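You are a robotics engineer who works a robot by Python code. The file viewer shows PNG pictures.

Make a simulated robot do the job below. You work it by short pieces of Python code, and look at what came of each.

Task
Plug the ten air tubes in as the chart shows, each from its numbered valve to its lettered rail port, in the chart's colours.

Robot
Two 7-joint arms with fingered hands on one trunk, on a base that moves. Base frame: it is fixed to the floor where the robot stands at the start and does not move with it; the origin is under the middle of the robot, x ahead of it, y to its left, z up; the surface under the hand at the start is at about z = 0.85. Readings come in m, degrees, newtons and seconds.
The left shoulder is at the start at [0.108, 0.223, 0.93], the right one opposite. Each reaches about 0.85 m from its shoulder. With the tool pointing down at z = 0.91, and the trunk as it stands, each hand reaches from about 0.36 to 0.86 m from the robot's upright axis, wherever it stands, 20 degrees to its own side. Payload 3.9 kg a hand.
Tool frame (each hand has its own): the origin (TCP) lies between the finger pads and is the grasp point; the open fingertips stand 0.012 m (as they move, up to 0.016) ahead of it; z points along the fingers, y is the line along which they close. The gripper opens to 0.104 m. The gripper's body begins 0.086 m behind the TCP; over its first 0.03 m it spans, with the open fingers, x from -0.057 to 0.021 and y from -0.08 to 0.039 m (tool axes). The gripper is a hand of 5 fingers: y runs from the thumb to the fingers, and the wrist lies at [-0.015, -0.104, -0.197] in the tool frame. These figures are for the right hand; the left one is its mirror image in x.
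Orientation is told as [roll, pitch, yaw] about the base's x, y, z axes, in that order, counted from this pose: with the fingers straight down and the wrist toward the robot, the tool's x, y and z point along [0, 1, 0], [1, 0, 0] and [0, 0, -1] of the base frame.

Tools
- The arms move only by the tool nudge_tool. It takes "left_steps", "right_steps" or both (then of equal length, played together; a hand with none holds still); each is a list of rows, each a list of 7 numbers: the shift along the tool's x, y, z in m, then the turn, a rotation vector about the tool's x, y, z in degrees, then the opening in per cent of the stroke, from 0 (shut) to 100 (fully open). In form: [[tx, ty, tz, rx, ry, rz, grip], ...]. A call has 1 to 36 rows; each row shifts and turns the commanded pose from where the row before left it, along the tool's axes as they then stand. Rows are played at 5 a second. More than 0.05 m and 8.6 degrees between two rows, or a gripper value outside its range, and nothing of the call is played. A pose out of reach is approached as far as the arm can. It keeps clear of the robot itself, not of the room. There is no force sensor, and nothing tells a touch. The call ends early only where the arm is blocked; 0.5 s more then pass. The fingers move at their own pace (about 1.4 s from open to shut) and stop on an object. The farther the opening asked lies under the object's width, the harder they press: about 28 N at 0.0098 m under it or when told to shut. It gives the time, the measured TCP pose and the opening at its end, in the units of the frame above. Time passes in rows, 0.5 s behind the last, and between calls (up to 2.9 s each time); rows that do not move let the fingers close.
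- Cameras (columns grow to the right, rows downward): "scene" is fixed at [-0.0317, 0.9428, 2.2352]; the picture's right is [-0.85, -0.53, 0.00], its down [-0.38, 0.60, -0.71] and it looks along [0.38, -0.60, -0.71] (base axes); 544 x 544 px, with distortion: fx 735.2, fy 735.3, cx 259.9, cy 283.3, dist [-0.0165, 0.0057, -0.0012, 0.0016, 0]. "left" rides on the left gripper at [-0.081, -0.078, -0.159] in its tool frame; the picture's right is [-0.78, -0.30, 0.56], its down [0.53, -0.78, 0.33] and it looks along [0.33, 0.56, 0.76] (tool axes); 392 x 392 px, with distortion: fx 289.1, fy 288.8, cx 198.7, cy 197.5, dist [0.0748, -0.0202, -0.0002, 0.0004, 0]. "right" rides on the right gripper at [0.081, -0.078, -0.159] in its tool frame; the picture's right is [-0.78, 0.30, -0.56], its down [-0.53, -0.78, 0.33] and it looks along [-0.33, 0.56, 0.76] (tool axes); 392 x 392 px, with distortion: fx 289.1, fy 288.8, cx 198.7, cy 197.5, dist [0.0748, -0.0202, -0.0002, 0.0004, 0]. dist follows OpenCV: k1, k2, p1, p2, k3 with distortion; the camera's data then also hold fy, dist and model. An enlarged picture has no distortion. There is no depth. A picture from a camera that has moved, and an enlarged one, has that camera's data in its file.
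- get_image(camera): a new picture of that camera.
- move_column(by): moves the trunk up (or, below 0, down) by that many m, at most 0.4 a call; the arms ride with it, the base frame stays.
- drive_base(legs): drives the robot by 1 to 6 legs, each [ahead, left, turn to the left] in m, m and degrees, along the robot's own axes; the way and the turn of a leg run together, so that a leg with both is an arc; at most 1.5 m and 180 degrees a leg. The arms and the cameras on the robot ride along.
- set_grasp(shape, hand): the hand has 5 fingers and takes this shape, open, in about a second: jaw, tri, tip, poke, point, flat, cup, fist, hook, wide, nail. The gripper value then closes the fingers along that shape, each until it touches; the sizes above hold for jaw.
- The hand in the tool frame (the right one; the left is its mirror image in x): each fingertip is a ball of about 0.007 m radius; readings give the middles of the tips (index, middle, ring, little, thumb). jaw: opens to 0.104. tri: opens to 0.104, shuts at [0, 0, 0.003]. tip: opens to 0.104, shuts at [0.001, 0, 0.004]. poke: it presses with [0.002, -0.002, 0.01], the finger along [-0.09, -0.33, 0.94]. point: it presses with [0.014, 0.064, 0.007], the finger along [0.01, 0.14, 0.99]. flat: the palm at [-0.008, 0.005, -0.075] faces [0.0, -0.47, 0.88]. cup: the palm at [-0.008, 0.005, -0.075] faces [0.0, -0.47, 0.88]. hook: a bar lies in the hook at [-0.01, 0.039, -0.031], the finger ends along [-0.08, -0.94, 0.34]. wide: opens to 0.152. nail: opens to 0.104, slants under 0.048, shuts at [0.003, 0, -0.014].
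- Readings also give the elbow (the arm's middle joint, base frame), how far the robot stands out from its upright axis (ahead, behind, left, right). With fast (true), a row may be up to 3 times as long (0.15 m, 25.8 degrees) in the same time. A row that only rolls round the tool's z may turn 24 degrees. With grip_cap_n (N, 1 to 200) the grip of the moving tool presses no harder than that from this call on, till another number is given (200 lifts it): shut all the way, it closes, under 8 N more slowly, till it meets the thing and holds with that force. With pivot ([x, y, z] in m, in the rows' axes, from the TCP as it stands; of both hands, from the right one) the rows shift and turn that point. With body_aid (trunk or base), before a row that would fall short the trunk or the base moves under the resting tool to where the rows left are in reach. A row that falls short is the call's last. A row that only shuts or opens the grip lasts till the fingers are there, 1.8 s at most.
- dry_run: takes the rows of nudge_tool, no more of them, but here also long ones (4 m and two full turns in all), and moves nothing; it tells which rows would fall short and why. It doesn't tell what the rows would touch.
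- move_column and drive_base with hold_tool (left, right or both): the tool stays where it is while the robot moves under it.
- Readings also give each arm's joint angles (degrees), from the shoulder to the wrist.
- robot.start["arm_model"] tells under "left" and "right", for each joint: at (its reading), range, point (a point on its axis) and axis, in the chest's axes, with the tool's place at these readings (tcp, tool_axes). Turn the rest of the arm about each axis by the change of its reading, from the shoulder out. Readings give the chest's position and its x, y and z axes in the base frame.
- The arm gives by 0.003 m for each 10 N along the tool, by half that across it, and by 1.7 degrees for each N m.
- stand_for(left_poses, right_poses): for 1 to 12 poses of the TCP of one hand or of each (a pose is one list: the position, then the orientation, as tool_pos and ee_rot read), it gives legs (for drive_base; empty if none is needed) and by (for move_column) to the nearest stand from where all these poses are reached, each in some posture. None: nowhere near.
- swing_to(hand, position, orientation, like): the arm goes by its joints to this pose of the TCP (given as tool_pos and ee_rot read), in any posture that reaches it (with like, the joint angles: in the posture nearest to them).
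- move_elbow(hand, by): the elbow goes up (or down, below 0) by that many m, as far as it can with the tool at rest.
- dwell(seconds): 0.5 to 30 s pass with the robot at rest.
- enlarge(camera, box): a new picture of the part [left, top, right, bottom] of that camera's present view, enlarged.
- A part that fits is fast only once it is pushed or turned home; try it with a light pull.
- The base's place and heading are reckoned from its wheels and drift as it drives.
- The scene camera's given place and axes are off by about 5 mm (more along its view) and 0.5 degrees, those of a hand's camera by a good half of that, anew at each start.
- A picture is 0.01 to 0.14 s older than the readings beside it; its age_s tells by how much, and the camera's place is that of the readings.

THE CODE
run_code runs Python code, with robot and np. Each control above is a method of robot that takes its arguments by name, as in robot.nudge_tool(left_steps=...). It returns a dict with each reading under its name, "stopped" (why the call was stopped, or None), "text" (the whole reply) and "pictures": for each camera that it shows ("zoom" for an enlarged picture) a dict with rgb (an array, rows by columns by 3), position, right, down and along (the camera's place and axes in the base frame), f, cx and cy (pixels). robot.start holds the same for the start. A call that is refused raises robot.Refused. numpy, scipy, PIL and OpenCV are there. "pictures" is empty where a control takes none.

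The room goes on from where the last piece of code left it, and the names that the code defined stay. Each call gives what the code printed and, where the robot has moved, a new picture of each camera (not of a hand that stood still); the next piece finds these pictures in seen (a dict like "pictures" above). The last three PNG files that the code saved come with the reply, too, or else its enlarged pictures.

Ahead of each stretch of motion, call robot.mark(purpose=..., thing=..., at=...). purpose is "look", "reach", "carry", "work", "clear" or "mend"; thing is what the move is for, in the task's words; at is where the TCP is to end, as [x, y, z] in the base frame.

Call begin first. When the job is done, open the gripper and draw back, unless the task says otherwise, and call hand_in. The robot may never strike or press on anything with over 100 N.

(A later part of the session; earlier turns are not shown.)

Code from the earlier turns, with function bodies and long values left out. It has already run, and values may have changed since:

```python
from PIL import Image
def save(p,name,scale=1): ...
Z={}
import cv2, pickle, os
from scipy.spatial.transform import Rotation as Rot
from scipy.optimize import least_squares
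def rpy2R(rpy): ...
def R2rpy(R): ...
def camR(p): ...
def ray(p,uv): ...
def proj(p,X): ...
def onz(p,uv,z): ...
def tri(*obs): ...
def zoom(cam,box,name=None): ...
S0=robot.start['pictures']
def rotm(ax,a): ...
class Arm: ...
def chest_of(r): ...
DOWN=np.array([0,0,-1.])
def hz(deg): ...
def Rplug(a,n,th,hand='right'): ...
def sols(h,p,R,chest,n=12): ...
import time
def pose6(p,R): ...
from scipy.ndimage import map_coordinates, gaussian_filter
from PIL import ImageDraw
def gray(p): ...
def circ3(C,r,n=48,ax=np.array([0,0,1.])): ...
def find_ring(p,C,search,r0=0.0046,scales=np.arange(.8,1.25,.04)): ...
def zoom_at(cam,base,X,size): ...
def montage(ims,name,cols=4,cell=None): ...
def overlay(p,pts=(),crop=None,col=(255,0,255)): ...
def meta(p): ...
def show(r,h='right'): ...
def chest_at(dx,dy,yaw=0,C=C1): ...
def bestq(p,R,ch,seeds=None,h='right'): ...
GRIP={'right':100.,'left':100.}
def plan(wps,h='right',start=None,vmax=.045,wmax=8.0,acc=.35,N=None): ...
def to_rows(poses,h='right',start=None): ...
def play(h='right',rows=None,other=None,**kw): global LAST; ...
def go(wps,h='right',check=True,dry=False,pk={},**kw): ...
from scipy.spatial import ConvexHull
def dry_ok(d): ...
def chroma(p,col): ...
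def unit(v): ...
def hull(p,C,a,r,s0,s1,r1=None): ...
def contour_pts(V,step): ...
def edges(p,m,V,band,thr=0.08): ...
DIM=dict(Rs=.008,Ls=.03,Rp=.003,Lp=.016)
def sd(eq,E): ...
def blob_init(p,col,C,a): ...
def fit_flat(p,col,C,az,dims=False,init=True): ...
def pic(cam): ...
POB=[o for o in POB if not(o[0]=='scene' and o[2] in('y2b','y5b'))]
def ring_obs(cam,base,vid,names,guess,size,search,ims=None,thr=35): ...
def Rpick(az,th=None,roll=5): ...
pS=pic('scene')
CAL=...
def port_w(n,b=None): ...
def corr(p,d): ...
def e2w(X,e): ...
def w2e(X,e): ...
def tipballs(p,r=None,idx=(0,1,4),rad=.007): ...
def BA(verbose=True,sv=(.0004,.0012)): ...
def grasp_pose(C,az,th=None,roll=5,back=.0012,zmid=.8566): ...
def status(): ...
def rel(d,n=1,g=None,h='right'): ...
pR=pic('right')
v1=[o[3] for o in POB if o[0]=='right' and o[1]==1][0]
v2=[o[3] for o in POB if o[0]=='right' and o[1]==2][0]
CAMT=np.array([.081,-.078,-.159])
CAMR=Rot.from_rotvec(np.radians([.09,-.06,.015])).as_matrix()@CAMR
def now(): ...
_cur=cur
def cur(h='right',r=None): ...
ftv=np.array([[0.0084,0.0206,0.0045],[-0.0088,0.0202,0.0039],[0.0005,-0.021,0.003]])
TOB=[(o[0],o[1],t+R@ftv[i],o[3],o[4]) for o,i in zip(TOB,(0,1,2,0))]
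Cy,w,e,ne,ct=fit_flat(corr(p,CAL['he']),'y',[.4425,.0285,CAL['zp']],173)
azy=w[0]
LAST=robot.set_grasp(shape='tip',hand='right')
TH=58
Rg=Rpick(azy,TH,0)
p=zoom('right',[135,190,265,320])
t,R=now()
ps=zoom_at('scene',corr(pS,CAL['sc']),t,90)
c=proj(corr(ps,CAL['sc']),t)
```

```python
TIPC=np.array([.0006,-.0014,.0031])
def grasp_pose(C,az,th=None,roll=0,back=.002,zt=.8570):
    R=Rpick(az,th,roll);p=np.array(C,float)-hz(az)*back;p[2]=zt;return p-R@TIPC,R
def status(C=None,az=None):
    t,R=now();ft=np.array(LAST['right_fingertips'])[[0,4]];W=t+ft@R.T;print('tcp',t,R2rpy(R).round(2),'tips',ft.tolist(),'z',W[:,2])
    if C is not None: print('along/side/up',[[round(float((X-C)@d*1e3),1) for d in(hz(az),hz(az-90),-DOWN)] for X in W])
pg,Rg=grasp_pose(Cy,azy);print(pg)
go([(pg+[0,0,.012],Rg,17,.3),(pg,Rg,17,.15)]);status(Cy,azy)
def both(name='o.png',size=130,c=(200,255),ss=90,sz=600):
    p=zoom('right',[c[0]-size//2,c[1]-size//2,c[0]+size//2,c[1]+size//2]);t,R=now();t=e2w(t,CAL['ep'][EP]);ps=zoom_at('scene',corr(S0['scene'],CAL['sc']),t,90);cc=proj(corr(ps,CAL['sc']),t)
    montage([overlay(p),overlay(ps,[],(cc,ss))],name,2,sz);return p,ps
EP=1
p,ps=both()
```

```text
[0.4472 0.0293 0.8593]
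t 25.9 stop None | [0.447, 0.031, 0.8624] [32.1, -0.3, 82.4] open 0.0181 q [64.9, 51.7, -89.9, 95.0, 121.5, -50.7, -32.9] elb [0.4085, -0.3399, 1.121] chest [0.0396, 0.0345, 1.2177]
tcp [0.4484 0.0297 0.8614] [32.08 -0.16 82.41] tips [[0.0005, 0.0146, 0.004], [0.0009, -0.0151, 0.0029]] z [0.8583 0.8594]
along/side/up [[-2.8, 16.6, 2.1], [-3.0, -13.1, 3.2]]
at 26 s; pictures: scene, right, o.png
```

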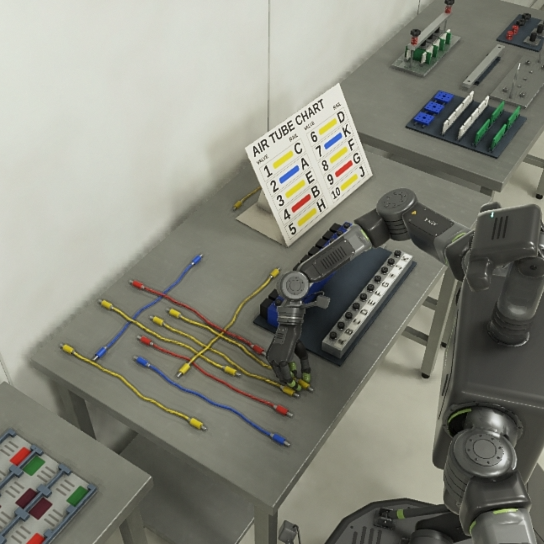

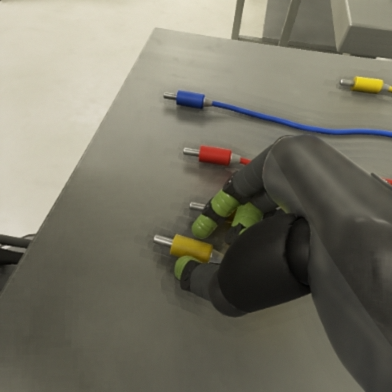

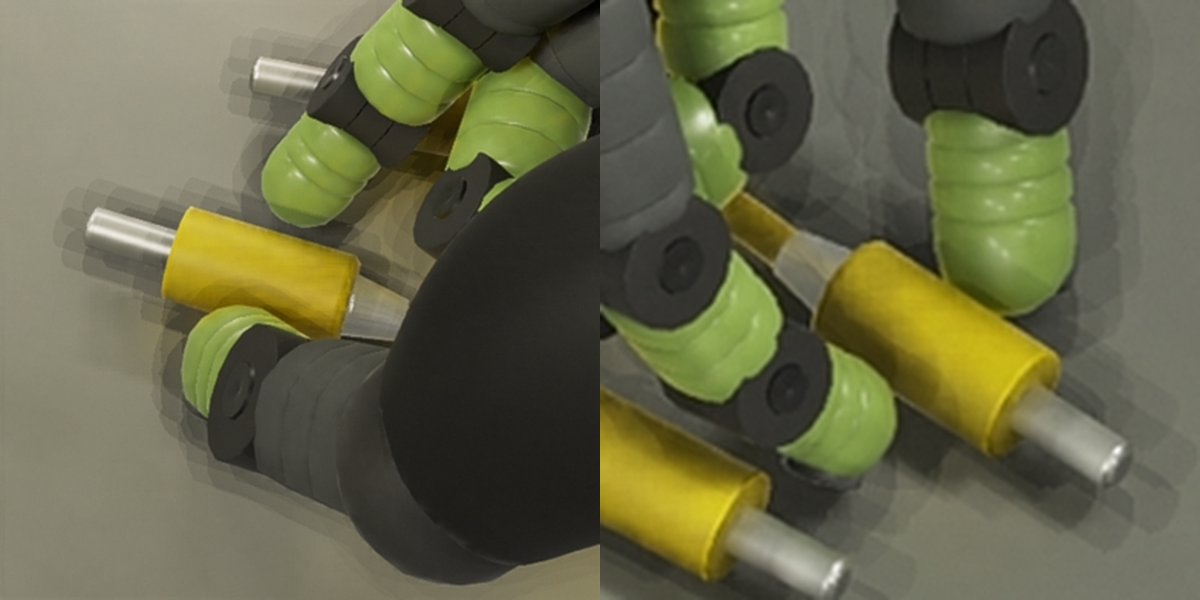

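```python
play('right',rel([0,0,0],1,0),grip_cap_n=10);status(Cy,azy)
p1=zoom('right',[135,190,265,320])
play('right',rel([0,0,.012],3,0)+rel([0.004,0,.03],3,0));status(Cy,azy)
p,ps=both();save(p1,'t.png')
```

```text
t 27.2 stop None | [0.4472, 0.0289, 0.861] [32.1, -0.2, 82.4] open 0.0113 q [64.8, 51.8, -89.9, 95.0, 121.5, -50.7, -33.1] elb [0.4091, -0.339, 1.1237] chest [0.0395, 0.0343, 1.2178]
tcp [0.4477 0.0299 0.8618] [32.08 -0.24 82.32] tips [[0.0017, 0.0112, 0.0028], [0.0021, -0.0119, 0.0026]] z [0.8604 0.8607]
along/side/up [[-1.7, 13.2, 4.2], [-1.4, -9.9, 4.4]]
t 28.9 stop None | [0.4495, 0.0283, 0.9018] [32.0, -0.2, 82.3] open 0.0092 q [68.3, 53.8, -88.1, 98.6, 121.3, -53.5, -28.4] elb [0.4108, -0.3466, 1.1396] chest [0.0398, 0.0345, 1.2178]
tcp [0.4508 0.0302 0.9008] [32.09 -0.21 82.26] tips [[0.001, 0.0124, 0.0041], [0.0007, -0.0113, 0.0028]] z [0.8979 0.8987]
along/side/up [[-4.6, 15.2, 41.6], [-5.5, -8.5, 42.5]]
at 29 s; pictures: scene, right, o.png, t.png
```

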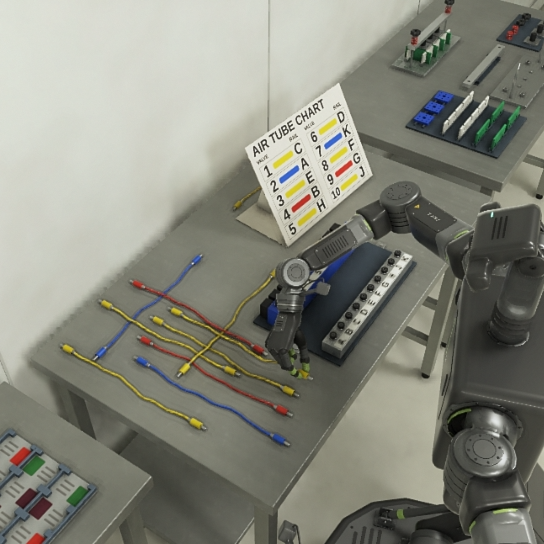

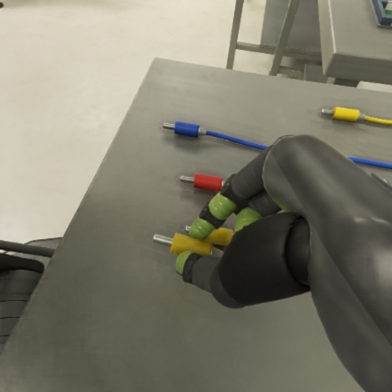

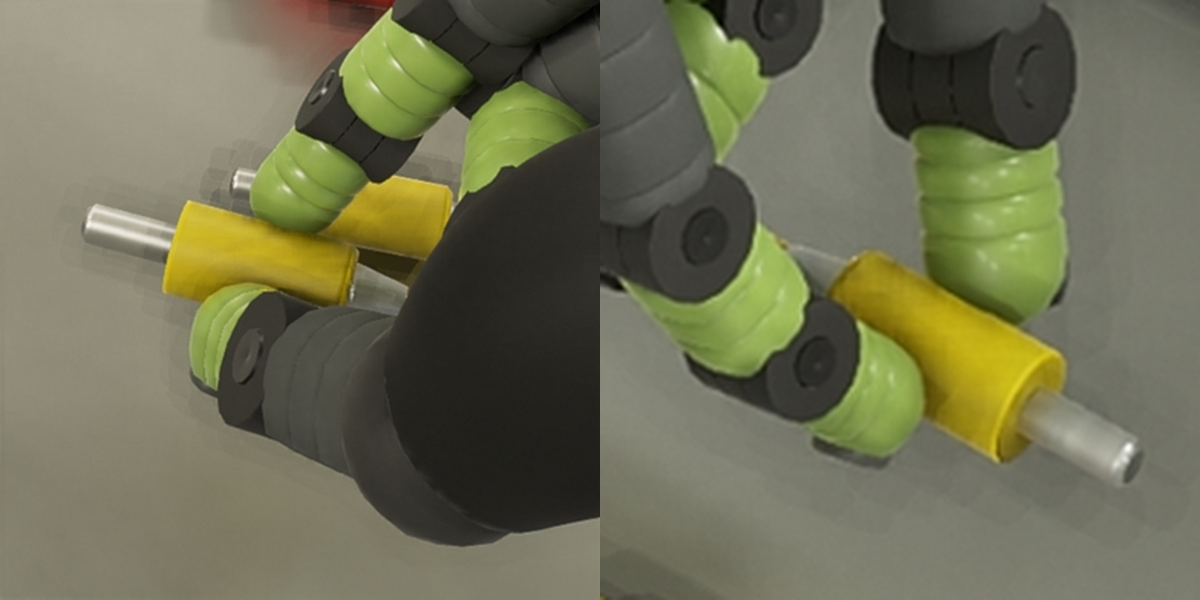

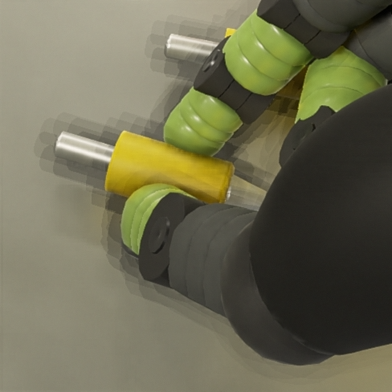

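```python
DIM.update(Rs=.0069,Ls=.026,Rp=.003,Lp=.014)
def cal(p,cam):
    """camera corrected and expressed in the robot's present reckoned frame"""
    if cam=='right': return corr(p,CAL['he'])
    q=corr(p,CAL['sc']);e=CAL['ep'][EP];M=rotm([0,0,1],-e[2]);q['position']=w2e(q['position'],e)
    for k in('right','down','along'):q[k]=M@q[k]
    return q
def port(n): return w2e(port_w(n),CAL['ep'][EP])
def green(p):
    I=np.asarray(p['rgb']).astype(float);return ((I[...,1]-I[...,0])/(I.sum(2)+30)>.03)&((I[...,1]-I[...,2])/(I.sum(2)+30)>.08)
def sleeve_hull(p,C,a):
    R,L=DIM['Rs'],DIM['Ls'];pts=proj(p,np.r_[circ3(C+a*(L/2-.0002),R,48,a),circ3(C-a*(L/2-.001),R,32,a),circ3(C-a*L/2,R-.0009,32,a)]);H=ConvexHull(pts);return pts[H.vertices],H.equations
def pin_hull(p,C,a,Lp=None,Rp=None):
    R,L=Rp or DIM['Rp'],DIM['Ls']/2;Lp=Lp or DIM['Lp'];pts=proj(p,np.r_[circ3(C+a*(L-.004),R,16,a),circ3(C+a*(L+Lp-.0007),R,32,a),circ3(C+a*(L+Lp),R-.0007,32,a)]);H=ConvexHull(pts);return pts[H.vertices],H.equations
def pin_edges(p,V,eqs,band):
    I=p.setdefault('_I',np.stack([gaussian_filter(np.log(np.asarray(p['rgb'])[...,k].astype(float)+25),.6) for k in range(3)]))
    X,N=contour_pts(V,max(1.2,np.ptp(V,axis=0).max()/40));k=sd(eqs,X)>band+2;X,N=X[k],N[k];t=np.arange(-band-1,band+1.01,.25)
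    if len(X)==0:return X
    U=X[:,None,:]+t[None,:,None]*N[:,None,:];a=np.stack([map_coordinates(c,[U[...,1],U[...,0]],order=1,cval=np.nan) for c in I]);d=np.linalg.norm(a[...,8:]-a[...,:-8],axis=0);tt=t[4:-4]
    ok=~np.isnan(d).any(1);d=np.nan_to_num(d);i=(d*np.exp(-.5*(tt/band)**2)).argmax(1);k=np.arange(len(X));ok&=(d[k,i]>.10)&(i>0)&(i<len(tt)-1)
    return (X+tt[i][:,None]*N)[ok]
def fit_plug(views,col,C,a,prior=None,pindims=False,bands=(.7,.5,.3,.2,.12,.1),usepin=True):
    C=np.array(C,float);a=unit(a);u=unit(np.cross(a,[.3,.5,.8]));v=np.cross(a,u);w=np.zeros(5+2*pindims)
    def P(w): return C+w[:3]/1e3,unit(a+np.radians(w[3])*u+np.radians(w[4])*v),(dict(Lp=DIM['Lp']+w[5]/1e3,Rp=DIM['Rp']+w[6]/1e3) if pindims else {})
    M=[gaussian_filter(chroma(p,col),.6) for p in views];G=[cv2.dilate(green(p).astype(np.uint8),np.ones((7,7),np.uint8)) for p in views]
    rps=[DIM['Rs']*p['f']/((C-p['position'])@p['along']) for p in views]
    for b in bands:
        c,ax,kw=P(w);ES=[];EPn=[]
        for p,m,g,rp in zip(views,M,G,rps):
            V,eq=sleeve_hull(p,c,ax);E=edges(p,m,V,max(2.,b*rp));ij=np.clip(np.round(E).astype(int),0,g.shape[0]-1);E=E[g[ij[:,1],ij[:,0]]==0];ES.append(E)
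            EPn.append(pin_edges(p,pin_hull(p,c,ax,**kw)[0],eq,max(1.8,b*rp*.7)) if b<=.2 and usepin else np.zeros((0,2)))
        def f(w):
            c,ax,kw=P(w);r=[]
            for p,E,E2,rp in zip(views,ES,EPn,rps):
                s=max(.4,b*rp/7);r.append(sd(sleeve_hull(p,c,ax)[1],E)/s)
                if len(E2):r.append(sd(pin_hull(p,c,ax,**kw)[1],E2)/s)
            r.append(w[:5]/np.r_[10,10,10,30,30])
            if prior is not None:r.append(prior(c,ax))
            return np.concatenate(r)
        def jac(w): f0=f(w);return np.array([(f(w+d)-f0)/.01 for d in np.eye(len(w))*.01]).T
        res=least_squares(f,w,jac,loss='cauchy',f_scale=1.,max_nfev=15);w=res.x
    c,ax,kw=P(w);ims=[]
    for p,E,E2,rp in zip(views,ES,EPn,rps):
        cc=proj(p,c+ax*.008);s=int(rp*4.2);k=500/(2*s);im=overlay(p,[],(np.floor(cc),s)).resize((500,500),Image.LANCZOS);d=ImageDraw.Draw(im);V,eq=sleeve_hull(p,c,ax);Vp=contour_pts(pin_hull(p,c,ax,**kw)[0],5/k)[0]
        for X in np.r_[contour_pts(V,5/k)[0],Vp[sd(eq,Vp)>0]]: x,y=(X-np.floor(cc)+s+.5)*k-.5;d.point((round(x),round(y)),fill=(255,0,255))
        ims.append(im)
    return c,ax,dict(kw=kw,n=[(len(a_),len(b_)) for a_,b_ in zip(ES,EPn)],med=round(float(np.median(np.abs(res.fun))),2),ims=ims)
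q=cal(Z['y4b'],'right');c,ax,inf=fit_plug([q],'y',np.r_[CAL['pl']['y4b'],CAL['zp']],hz(175),prior=lambda c,a:np.array([(c[2]-CAL['zp'])/2e-5,a[2]/.001]),pindims=True);print(c,ax,inf['kw'],inf['n'],inf['med']);ims=inf['ims']
t,R=now();a0=R@[np.sin(np.radians(TH)),0,np.cos(np.radians(TH))]
c,ax,inf=fit_plug([cal(p,'right'),cal(ps,'scene')],'y',t+R@[.001,0,.005],a0,pindims=True);print(R.T@(c-t),R.T@ax,inf['kw'],inf['n'],inf['med']);ims+=inf['ims']
c,ax,inf=fit_plug([cal(p,'right')],'y',c,ax);print(R.T@(c-t),R.T@ax,inf['n'],inf['med'])
montage(ims,'o.png',3)
```

```text
[0.4441 0.0273 0.8562] [-0.9966  0.0829 -0.0002] {'Lp': np.float64(0.013251462861953153), 'Rp': np.float64(0.0029358155594739065)} [(136, 55)] 0.51
[0.001  0.0002 0.0068] [ 0.8708 -0.0532  0.4888] {'Lp': np.float64(0.013093828556077313), 'Rp': np.float64(0.0029310078320703924)} [(69, 64), (66, 52)] 0.57
[-0.003   0.0067  0.0153] [ 0.6857 -0.175   0.7065] [(78, 20)] 1.97
at 29 s; pictures: o.png
```

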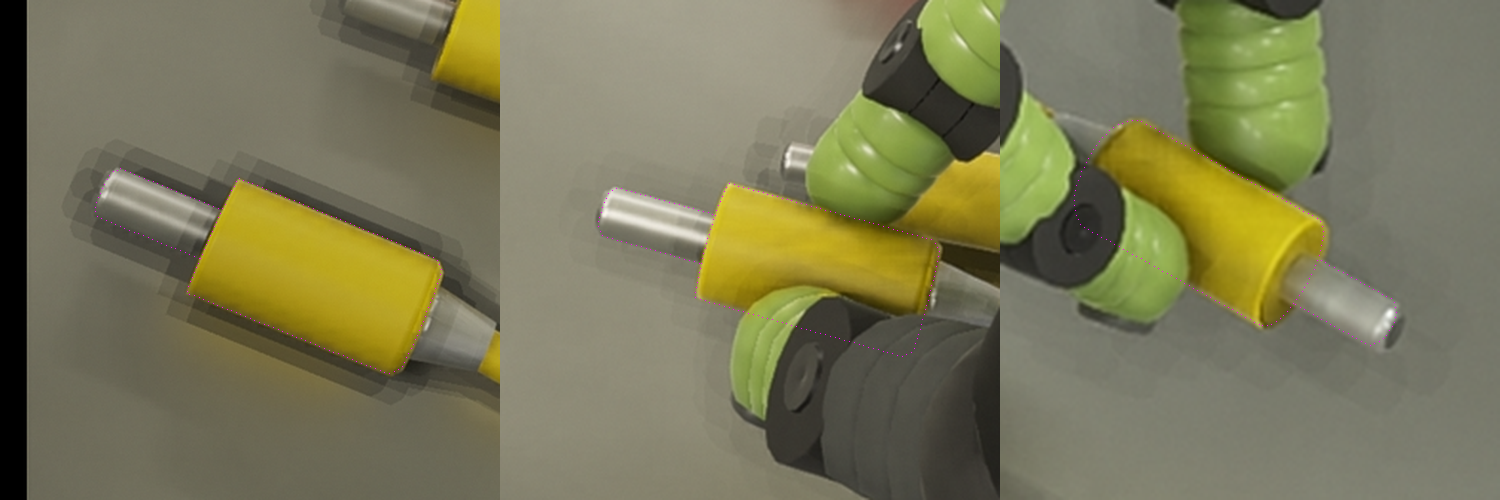

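```python
DIM.update(Lp=.0132,Rp=.00295)
HOLD=dict(c=np.array([.001,.0002,.0068]),a=unit([.8708,-.0532,.4888]),col='y')
def inhand(name='o.png',scene=True,extra=[]):
    t,R=now();C=t+R@HOLD['c'];a=R@HOLD['a'];views=[cal(zoom('right',[132,195,242,305]),'right')]
    if scene:views.append(cal(zoom_at('scene',cal(S0['scene'],'scene'),C,90),'scene'))
    ft=np.array(LAST['right_fingertips'])
    c,ax,inf=fit_plug(views,HOLD['col'],C,a,prior=lambda c,a:np.array([(R.T@(c-t))[1]/.001,(R.T@a)[1]/.06]))
    ct,at=R.T@(c-t),R.T@ax;print('in hand c',(ct*1e3).round(1),'a',at,'theta',round(np.degrees(np.arctan2(at[0],at[2])),1),'tips gap',round((ft[0,1]-ft[4,1])*1e3,1),inf['n'],inf['med'])
    montage(inf['ims']+extra,name,3);return ct,at
robot.mark(purpose='carry',thing='yellow air tube to valve 1',at=[0.598,-0.108,0.94])
t,R=now()
go([((.50,.025,1.02),R,0),((.63,-.04,1.17),Rplug(unit(hz(190)+[0,0,-.25]),unit(np.cross(np.cross(unit(hz(190)+[0,0,-.25]),DOWN),unit(hz(190)+[0,0,-.25]))),TH),0)],pk=dict(vmax=.035))
status();inhand(extra=[overlay(zoom('scene',[120,150,340,370]))])
```

```text
t 31.9 stop None | [0.6316, -0.0392, 1.1681] [18.2, -0.1, 100.3] open 0.0 q [99.2, 36.2, -77.6, 47.3, 125.7, -105.6, -52.7] elb [0.461, -0.2528, 1.2653] chest [0.0398, 0.0329, 1.2193]
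tcp [ 0.6317 -0.0391  1.1694] [ 18.24  -0.04 100.3 ] tips [[0.0013, 0.0047, 0.0043], [-0.0012, -0.0039, 0.0038]] z [1.1657 1.1654]
in hand c [ 1.5  6.5 22. ] a [0.9463 0.1303 0.2958] theta 72.6 tips gap 8.6 [(29, 10), (0, 0)] 0.32
at 32 s; pictures: scene, right, o.png
```

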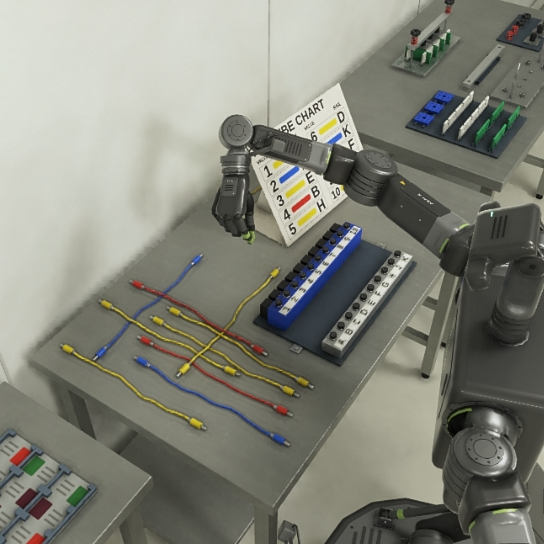

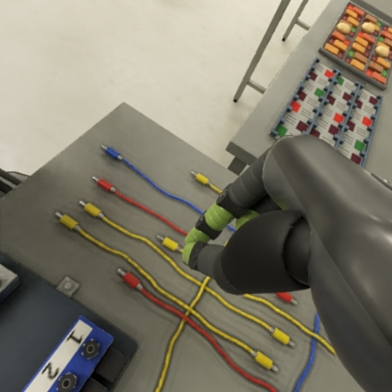

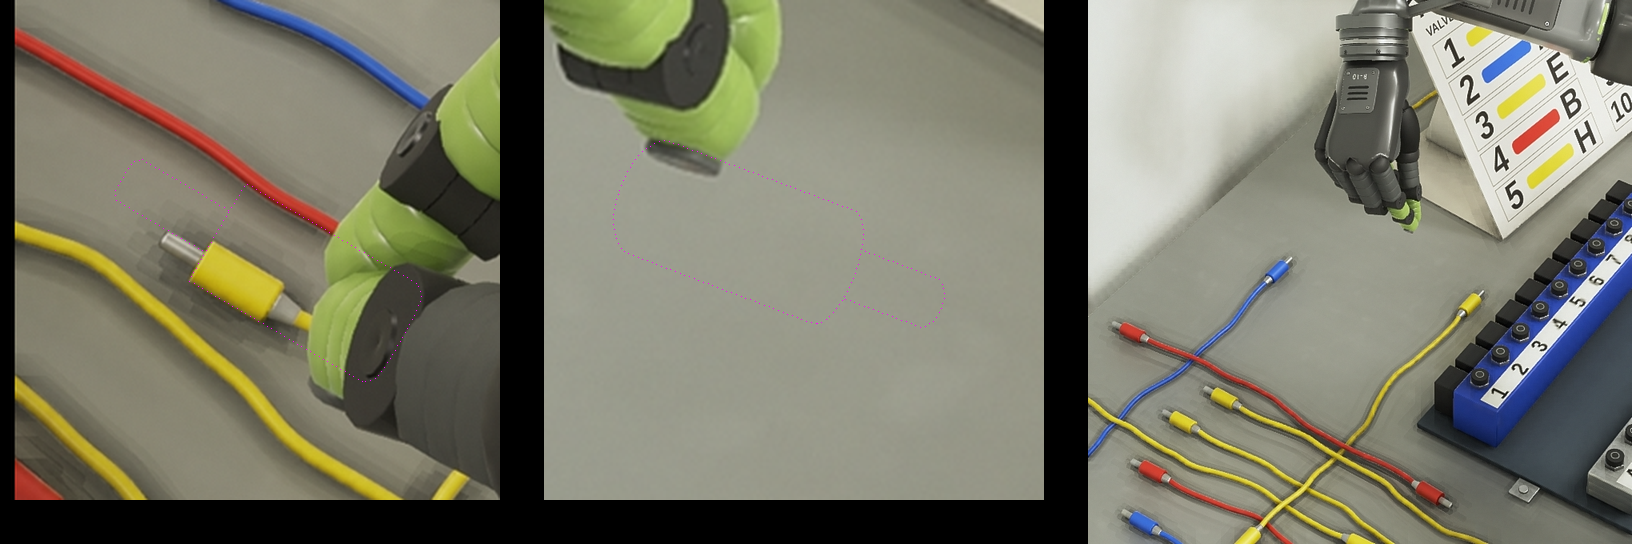

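```python
pS=cal(pic('scene'),'scene');ims=[]
for n,col,az in(('y4b','y',175),('y4a','y',0),('y3b','y',179),('r1b','r',173),('y5a','y',90)):
    X=np.r_[CAL['pl'][n],CAL['zp']];p=cal(zoom_at('scene',pS,X,90),'scene');C,w,e,ne,ct=fit_flat(p,col,X,az);print(n,X[:2],C[:2],((C-X)*1e3).round(1),w,round(e,2))
    if n=='y4b':Cy,azy=C,w[0]
p=zoom('scene',[50,240,330,470]);a=np.asarray(Z['tubes']['rgb']).astype(float);b=np.asarray(p['rgb']).astype(float)
montage([p['rgb'],(a+b)/2],'o.png',2,800)
```

```text
y4b [0.4442 0.0273] [0.4471 0.0242] [ 2.9 -3.1  0. ] [176.9385] 0.32
y4a [0.8298 0.011 ] [0.8328 0.0072] [ 3.  -3.8 -0. ] [-1.8314] 0.46
y3b [0.463  0.0632] [0.4626 0.0634] [-0.3  0.2  0. ] [178.564] 0.2
r1b [ 0.5877 -0.0008] [ 0.5873 -0.0015] [-0.4 -0.7  0. ] [174.2518] 0.48
y5a [0.7032 0.1421] [0.704  0.0799] [  0.9 -62.3   0. ] [78.4889] 0.18
at 32 s; pictures: o.png
```

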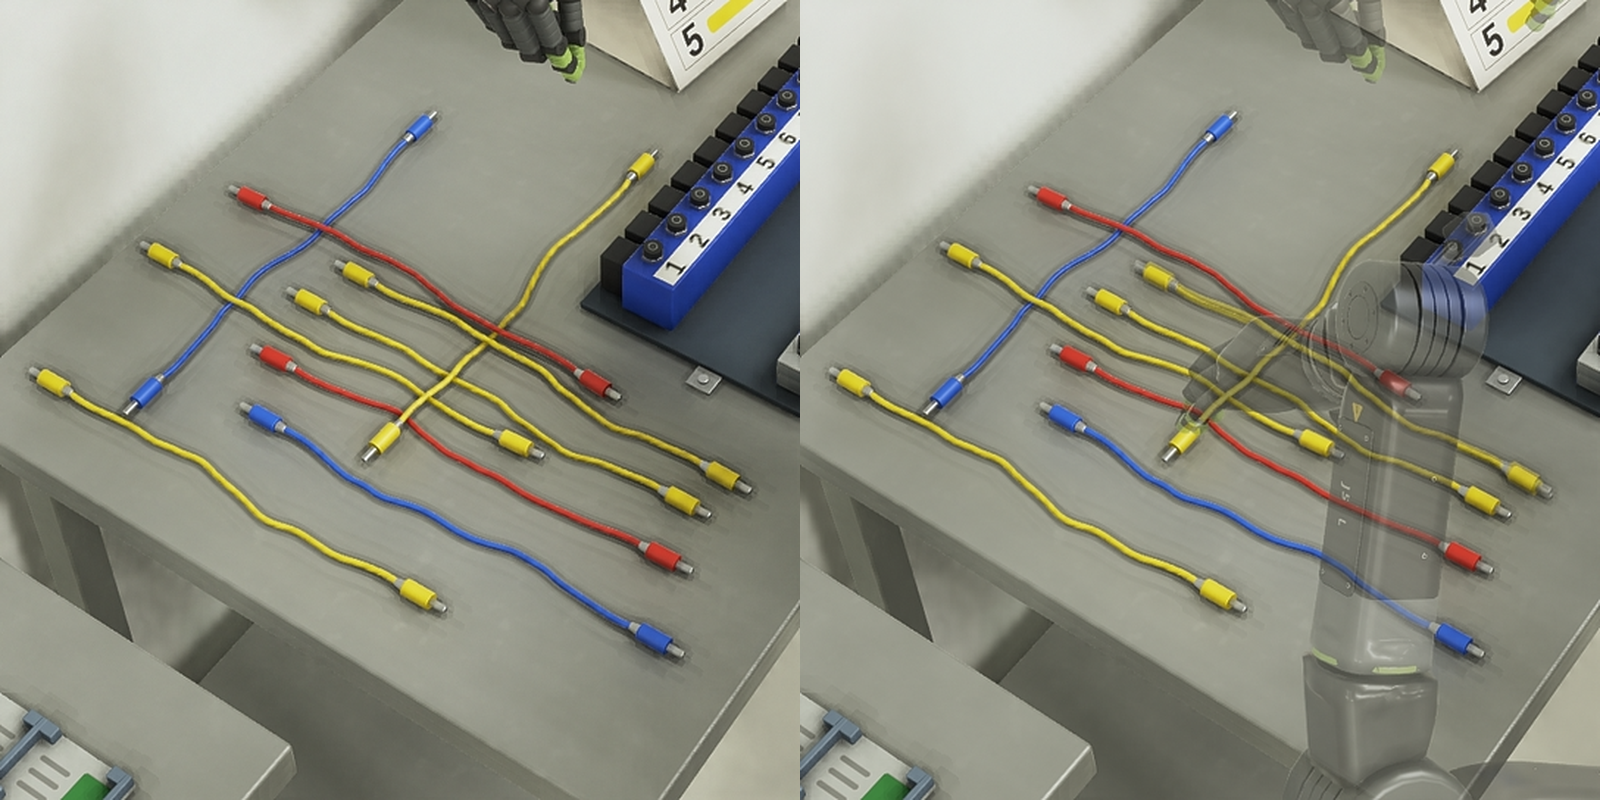

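```python
tH,RH=np.array([0.4508,0.0302,0.9008]),rpy2R([32.09,-0.21,82.26])
def totool(p,t,R):
    q=dict(p);q['position']=R.T@(p['position']-t)
    for k in('right','down','along'):q[k]=R.T@p[k]
    return q
R1=Rot.from_matrix(camR(p1)).as_matrix()@CAMR.T;t1=p1['position']-R1@CAMT
qa=totool(cal(p1,'right'),t1,R1);qb=totool(cal(ps,'scene'),tH,RH)
def big(q,X,s,k,curves=()):
    c=np.floor(proj(q,X));im=overlay(q,[],(c,s)).resize((2*s*k,2*s*k),Image.LANCZOS);d=ImageDraw.Draw(im)
    for cv in curves:
        for P in cv: x,y=(P-c+s+.5)*k-.5;d.ellipse((x-.6,y-.6,x+.6,y+.6),fill=(255,0,255))
    return im,(lambda uv:(np.array(uv)+.5)/k-.5-s+c)
def ball(q,X,r): return proj(q,circ3(np.array(X),r,60,unit(X-q['position'])))
I_,T_=np.array([.0012,.0118,.0034]),np.array([.0012,-.0116,.0028])
cvs=lambda q:[ball(q,I_,.0065),ball(q,T_,.0075),contour_pts(sleeve_hull(q,HOLD['c'],HOLD['a'])[0],3)[0]]
ia,fa=big(qa,np.array([0,0,.003]),100,4,cvs(qa));ib,fb=big(qb,np.array([0,0,.003]),66,6,cvs(qb))
montage([ia,ib],'o.png',2)
```

```text
at 32 s; pictures: o.png
```

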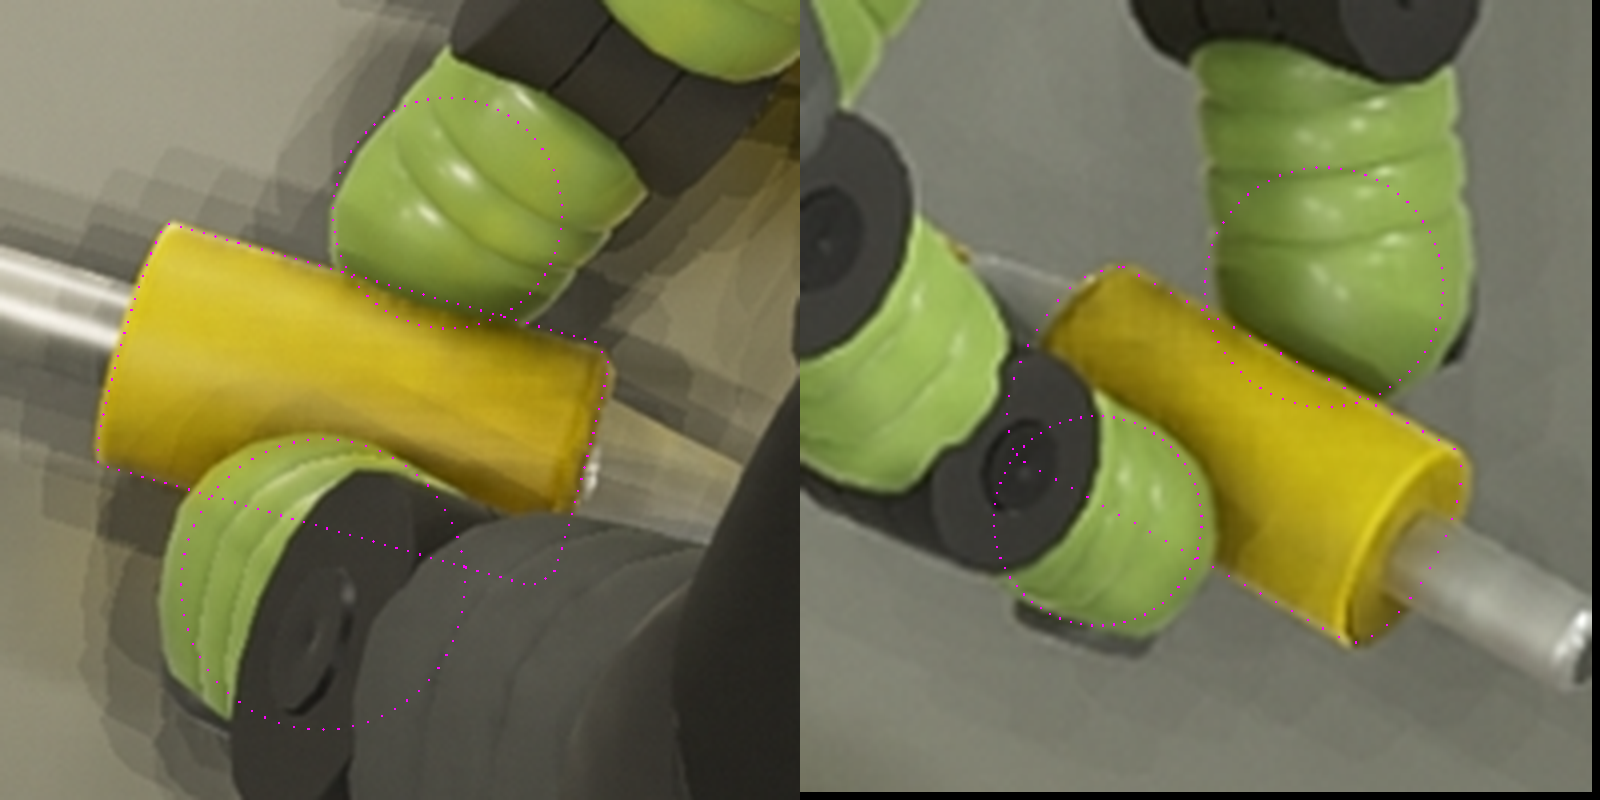

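```python
robot.mark(purpose='mend',thing='yellow air tube for valve 1',at=[0.447,0.024,0.862])
LAST=robot.set_grasp(shape='tri',hand='right');GRIP['right']=100.
TH=85;TIPC=np.array([.0,-.0003,.0039])
pg,Rg=grasp_pose(Cy,azy,roll=2,back=.0,zt=.8565);print(pg)
go([(pg+[0.04,0,.12],Rg,30),(pg+[0.003,0,.03],Rg,21,.5)])
p=cal(zoom('right',[120,200,230,310]),'right');C,w,e,ne,ct=fit_flat(p,'y',Cy,azy,init=False);print(Cy,azy,C,w,e);overlay(p,[ct]).save('t.png');print(LAST['right_fingertips'])
```

```text
[0.4474 0.0244 0.8604]
t 36.0 stop None | [0.4497, 0.0219, 0.8902] [4.7, -2.2, 86.9] open 0.0212 q [71.2, 59.7, -93.1, 117.0, 87.1, -39.4, -16.3] elb [0.3959, -0.374, 1.1574] chest [0.0398, 0.0332, 1.2187]
[0.4471 0.0242 0.8562] 176.93847745995004 [0.4482 0.025  0.8562] [177.2342] 0.15350888066346613
[[0.0089, 0.0183, 0.0038], [-0.0094, 0.018, 0.0029], [-0.0253, -0.0073, -0.0551], [-0.0356, -0.0086, -0.0613], [0.0002, -0.0181, 0.0029]]
at 36 s; pictures: scene, right, t.png
```

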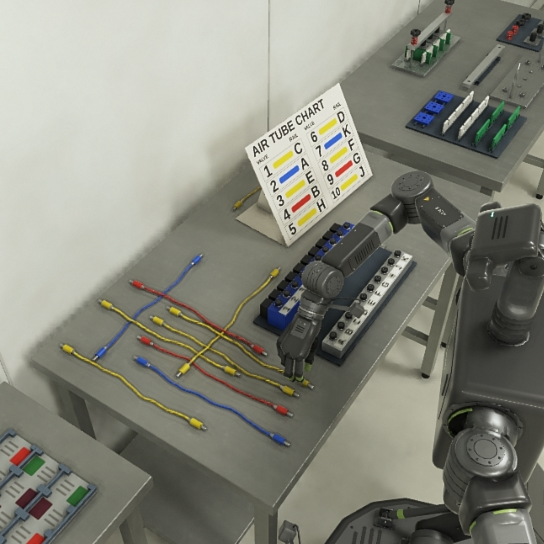

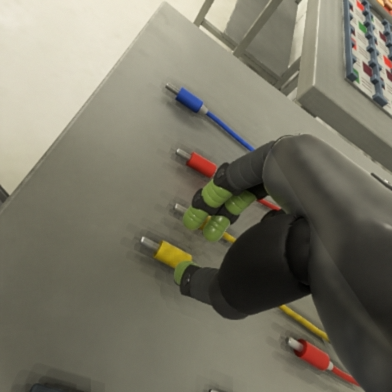

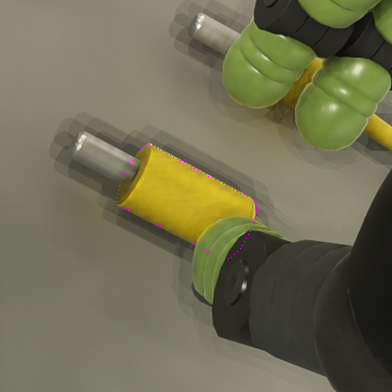

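```python
Cy,azy=C,w[0];TIPC=np.array([-.0002,0,.0035])
pg,Rg=grasp_pose(Cy,azy,roll=2,back=.0,zt=.8565)
go([(pg+[0,0,.012],Rg,19,.3),(pg,Rg,19,.15)]);status(Cy,azy)
play('right',rel([0,0,0],1,0),grip_cap_n=14);status(Cy,azy);print(LAST['right_fingertips'])
t,R=now();HOLD=dict(c=R.T@(Cy-t),a=R.T@hz(azy),col='y');print(HOLD);inhand('a.png')
play('right',rel([0,0,.012],3,0)+rel([0.002,0,.03],3,0));status(Cy,azy);inhand('b.png')
```

```text
t 37.1 stop None | [0.4475, 0.0244, 0.862] [5.1, -2.1, 87.4] open 0.0201 q [68.0, 58.0, -94.0, 114.2, 85.6, -37.2, -18.2] elb [0.3954, -0.369, 1.1439] chest [0.0377, 0.034, 1.2189]
tcp [0.4489 0.0243 0.8625] [ 4.98 -1.9  87.32] tips [[0.0086, 0.017, 0.0044], [0.0002, -0.0181, 0.0029]] z [0.8595 0.8591]
along/side/up [[8.2, 16.5, 3.3], [-0.4, -18.6, 2.9]]
t 38.1 stop None | [0.449, 0.023, 0.863] [4.9, -1.7, 87.3] open 0.0033 q [68.2, 58.0, -94.0, 114.3, 85.6, -37.4, -17.9] elb [0.3979, -0.3638, 1.1441] chest [0.0378, 0.0339, 1.2189]
tcp [0.4488 0.0241 0.8627] [ 4.96 -1.82 87.35] tips [[0.0091, 0.0088, 0.0044], [-0.0004, -0.0155, 0.0041]] z [0.8594 0.8581]
along/side/up [[8.8, 8.1, 3.2], [-0.8, -16.2, 1.9]]
[[0.0091, 0.0088, 0.0044], [-0.0085, 0.0106, 0.0044], [-0.0253, -0.0073, -0.0551], [-0.0356, -0.0086, -0.0613], [-0.0004, -0.0155, 0.0041]]
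{'c': array([0.0002, 0.0005, 0.0063]), 'a': array([0.9962, 0.0019, 0.0872]), 'col': 'y'}
in hand c [ 1.2 -0.3  2.7] a [ 0.9191 -0.2134  0.3312] theta 70.2 tips gap 24.3 [(53, 41), (18, 63)] 0.84
t 40.2 stop None | [0.4506, 0.0225, 0.9007] [5.0, -2.0, 87.4] open 0.0064 q [72.2, 59.6, -92.5, 117.2, 88.5, -40.9, -16.5] elb [0.3964, -0.3734, 1.1643] chest [0.0394, 0.0336, 1.2201]
tcp [0.4503 0.0245 0.901 ] [ 4.99 -1.9  87.34] tips [[0.0088, 0.0086, 0.0041], [-0.0002, -0.0146, 0.0031]] z [0.898  0.8974]
along/side/up [[7.0, 8.3, 41.8], [-2.1, -14.9, 41.2]]
in hand c [0.7 0.1 3.5] a [ 0.9071 -0.2352  0.349 ] theta 69.0 tips gap 23.2 [(57, 20), (29, 43)] 1.72
at 40 s; pictures: scene, right, a.png, b.png
```

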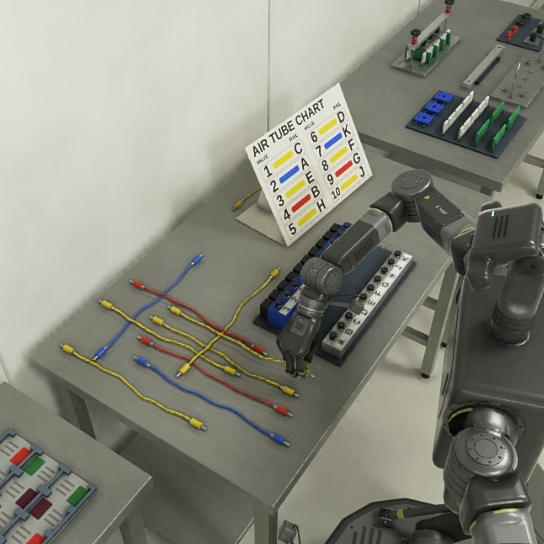

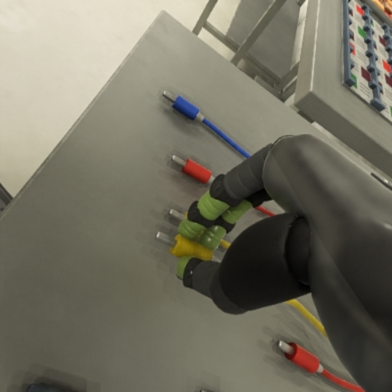

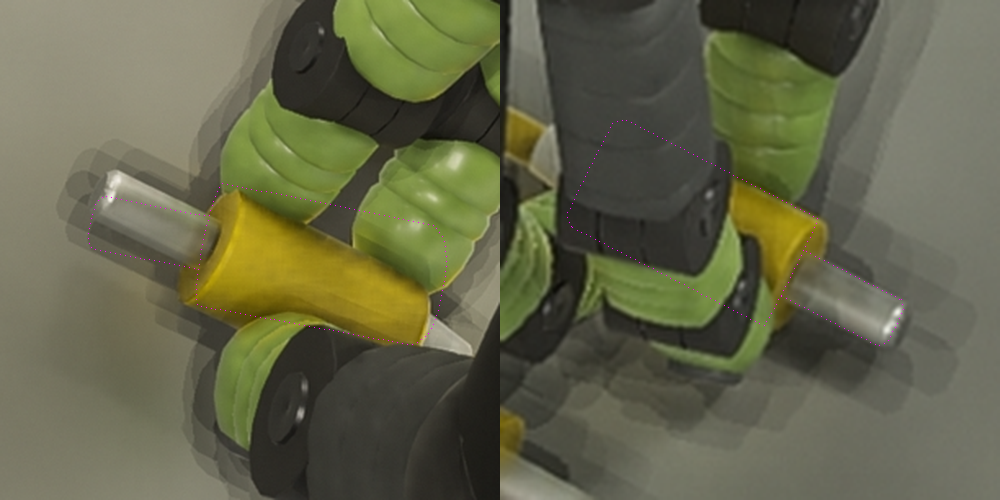

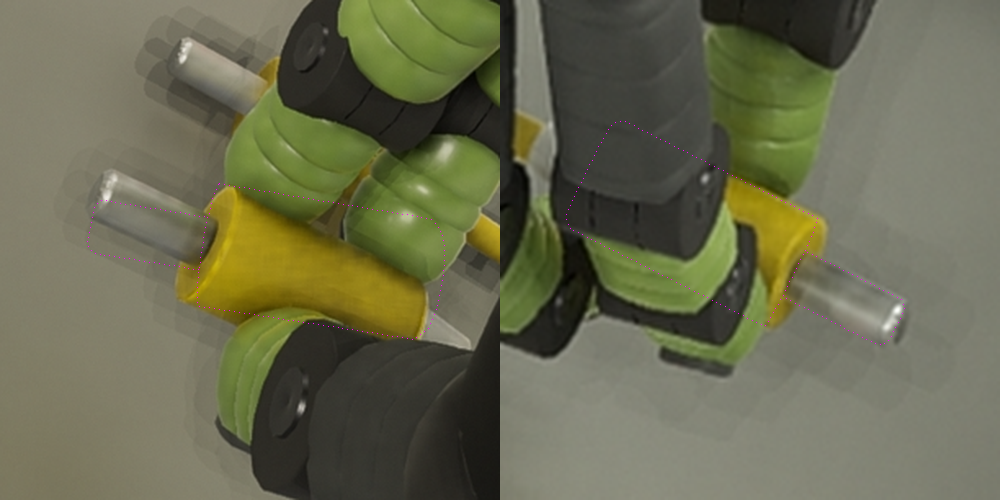

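```python
def sil_samples(p,C,a,R,s0,s1,n=10):
    """silhouette samples (pixels, outward normals) of a cylinder, quick"""
    v=unit(C-p['position']);e1=unit(np.cross(a,v));e2=np.cross(e1,a)   # e2: across the axis, away from the camera
    ss=np.linspace(s0,s1,n);X=[C+np.outer(ss,a)+R*e1,C+np.outer(ss,a)-R*e1];Nn=[np.tile(e1,(n,1)),np.tile(-e1,(n,1))]
    ph=np.linspace(.25,np.pi-.25,7);sg=np.sign(a@v);ap=unit(a-(a@v)*v);k=abs(a@v)
    for s,o in((s1,1),(s0,-1)):
        X.append(C+a*s+R*(np.outer(np.cos(ph),e1)+o*sg*np.outer(np.sin(ph),e2)));N=np.outer(k*np.cos(ph),e1)+o*np.outer(np.sin(ph),ap);Nn.append(N/np.linalg.norm(N,axis=1)[:,None])
    X=np.concatenate(X);Nn=np.concatenate(Nn);Rc=camR(p);c=(X-p['position'])@Rc;U=c[:,:2]/c[:,2:]*p['f']+[p['cx'],p['cy']];N2=(Nn@Rc)[:,:2];return U,N2/np.linalg.norm(N2,axis=1)[:,None]
def coarse(views,col,C,a,prior=None,spread=(3,3,3,7,7),seed=0):
    from scipy.optimize import differential_evolution
    u=unit(np.cross(a,[.3,.5,.8]));v=np.cross(a,u);pre=[]
    for p in views:
        rp=DIM['Rs']*p['f']/((C-p['position'])@p['along']);b=(chroma(p,col)>.13)&~green(p);L=np.log(gray(p)+25)
        pre.append((gaussian_filter(b.astype(float),rp*.07),gaussian_filter(L,rp*.05),rp))
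    def P(w): return C+w[:3]/1e3,unit(a+np.radians(w[3])*u+np.radians(w[4])*v)
    def f(w):
        c,ax=P(w);s=0
        for p,(m,L,rp) in zip(views,pre):
            U,N=sil_samples(p,c,ax,DIM['Rs'],-DIM['Ls']/2,DIM['Ls']/2);d=rp*.12;g=lambda I,U:map_coordinates(I,[U[:,1],U[:,0]],order=1,mode='nearest')
            o=g(m,U+d*N);s+=(g(m,U-d*N)-1.5*o).sum()
            U,N=sil_samples(p,c,ax,DIM['Rp'],DIM['Ls']/2+.004,DIM['Ls']/2+DIM['Lp'],6);U,N=U[:19],N[:19];d=rp*.08
            s+=np.clip(np.abs(g(L,U-d*N)-g(L,U+d*N))/.25,0,1).sum()*.5
        return -s+(.5*(prior(c,ax)**2).sum() if prior else 0)
    r=differential_evolution(f,[(-x,x) for x in spread],popsize=10,maxiter=45,tol=1e-3,seed=seed,polish=False);return P(r.x)
def inhand(name='o.png',scene=True,extra=[],spread=(3,3,3,8,8),keep=True):
    t,R=now();ft=np.array(LAST['right_fingertips']);tri_=LAST['right_shape']=='tri';ym=((ft[0,1]+ft[1,1])/2 if tri_ else ft[0,1])/2+ft[4,1]/2+.0004
    c0=HOLD['c'].copy();c0[1]=ym;C=t+R@c0;a=R@HOLD['a'];views=[cal(zoom('right',[132,195,242,305]),'right')]
    if scene:views.append(cal(zoom_at('scene',cal(S0['scene'],'scene'),C,90),'scene'))
    pri=lambda c,a:np.array([((R.T@(c-t))[1]-ym)/.001,(R.T@a)[1]/.08])
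    c,ax=coarse(views,HOLD['col'],C,a,pri,spread);c,ax,inf=fit_plug(views,HOLD['col'],c,ax,prior=pri,bands=(.2,.15,.12,.1))
    ct,at=R.T@(c-t),R.T@ax;print('in hand c',(ct*1e3).round(1),'a',at,'theta',round(np.degrees(np.arctan2(at[0],at[2])),1),'tips',(ft[[0,1,4]]*1e3).round(1).tolist(),inf['n'],inf['med'])
    if keep:HOLD.update(c=ct,a=at)
    montage(inf['ims']+extra,name,3);return c,ax
t0=time.time();inhand(extra=[overlay(zoom('scene',[160,280,330,450]))]);print(time.time()-t0)
```

```text
in hand c [-0.3 -1.8  7.3] a [ 0.9955 -0.0864  0.0388] theta 87.8 tips [[8.8, 8.6, 4.1], [-7.7, 10.8, 4.6], [-0.2, -14.6, 3.1]] [(47, 54), (30, 42)] 0.52
4.1531822681427
at 40 s; pictures: o.png
```

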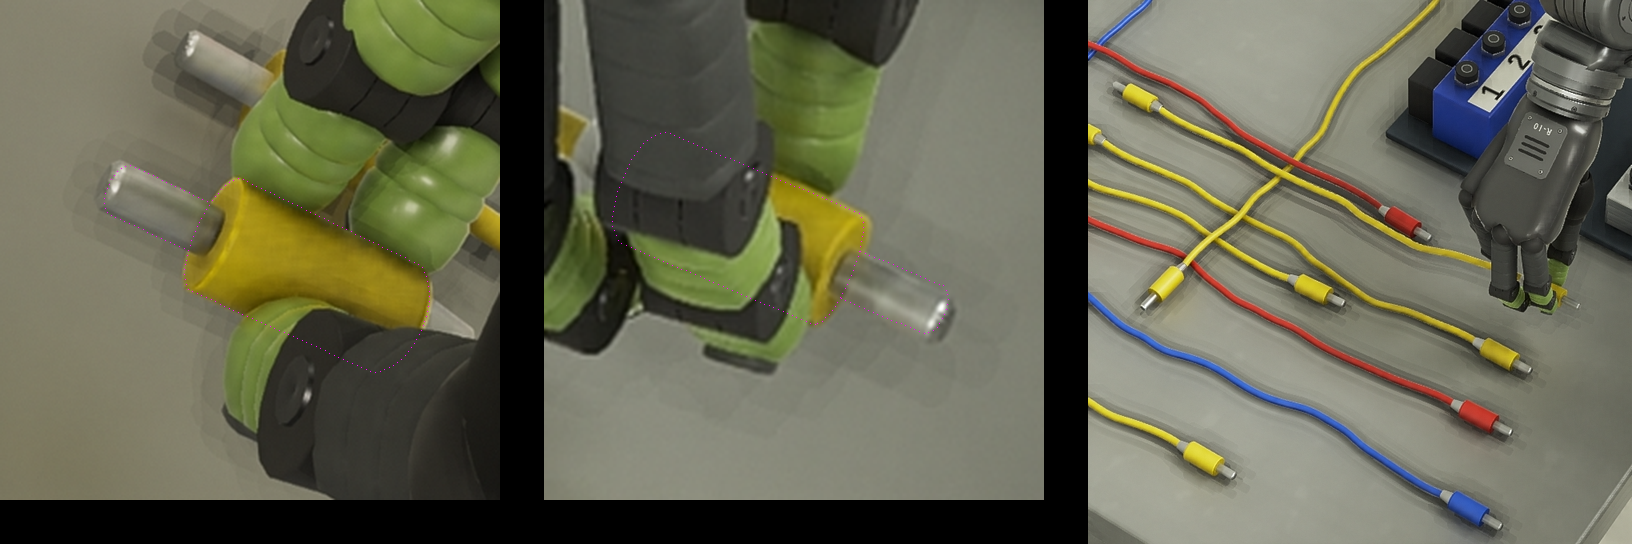

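```python
LAST=robot.dwell(seconds=1.0);show(LAST);inhand()
```

```text
t 41.2 stop None | [0.4493, 0.0235, 0.8996] [5.0, -1.9, 87.4] open 0.0057 q [72.2, 59.6, -92.6, 117.2, 88.5, -40.9, -16.6] elb [0.3964, -0.3734, 1.1643] chest [0.0395, 0.0336, 1.22]
in hand c [ 0.2 -2.   7.3] a [ 0.9969 -0.0391  0.0676] theta 86.1 tips [[9.4, 9.1, 4.8], [-7.7, 10.8, 4.6], [0.8, -13.8, 3.0]] [(45, 56), (23, 40)] 0.52
at 41 s; pictures: scene, o.png
```

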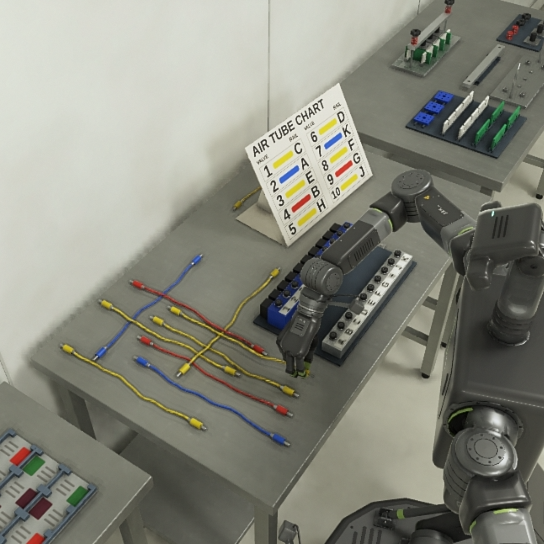

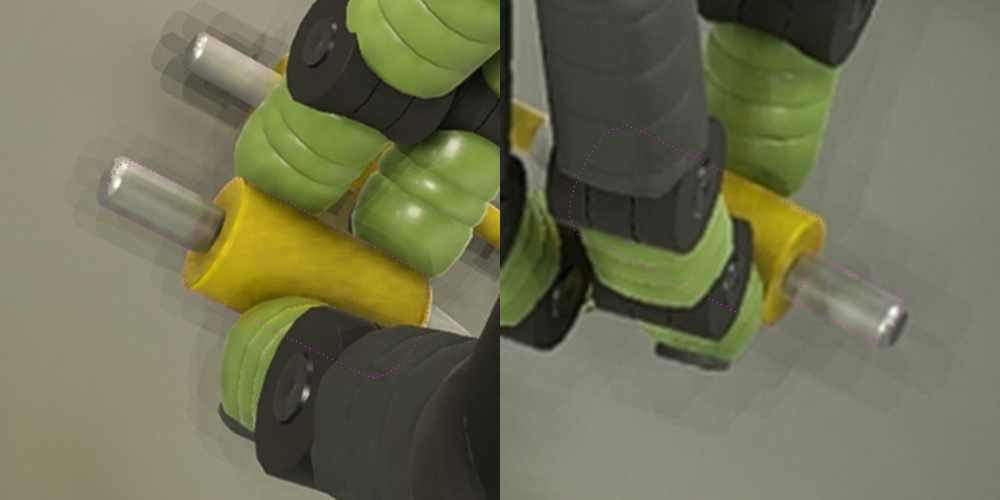

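```python
robot.mark(purpose='carry',thing='yellow air tube to valve 1',at=[0.598,-0.108,0.94])
t,R=now();go([((.485,.015,1.0),R,0)],pk=dict(vmax=.02));inhand(extra=[overlay(zoom('scene',[160,250,340,430]))])
```

```text
t 43.2 stop None | [0.485, 0.0148, 1.0004] [5.2, -2.0, 87.4] open 0.0056 q [82.7, 61.4, -85.5, 114.8, 103.0, -53.5, -20.4] elb [0.3972, -0.3781, 1.1947] chest [0.0395, 0.0336, 1.2206]
in hand c [ 1.6 -2.7  5.3] a [ 0.9893 -0.019   0.1446] theta 81.7 tips [[9.4, 9.1, 4.8], [-7.7, 10.8, 4.6], [0.8, -13.8, 3.0]] [(44, 52), (21, 57)] 0.53
at 43 s; pictures: scene, right, o.png
```

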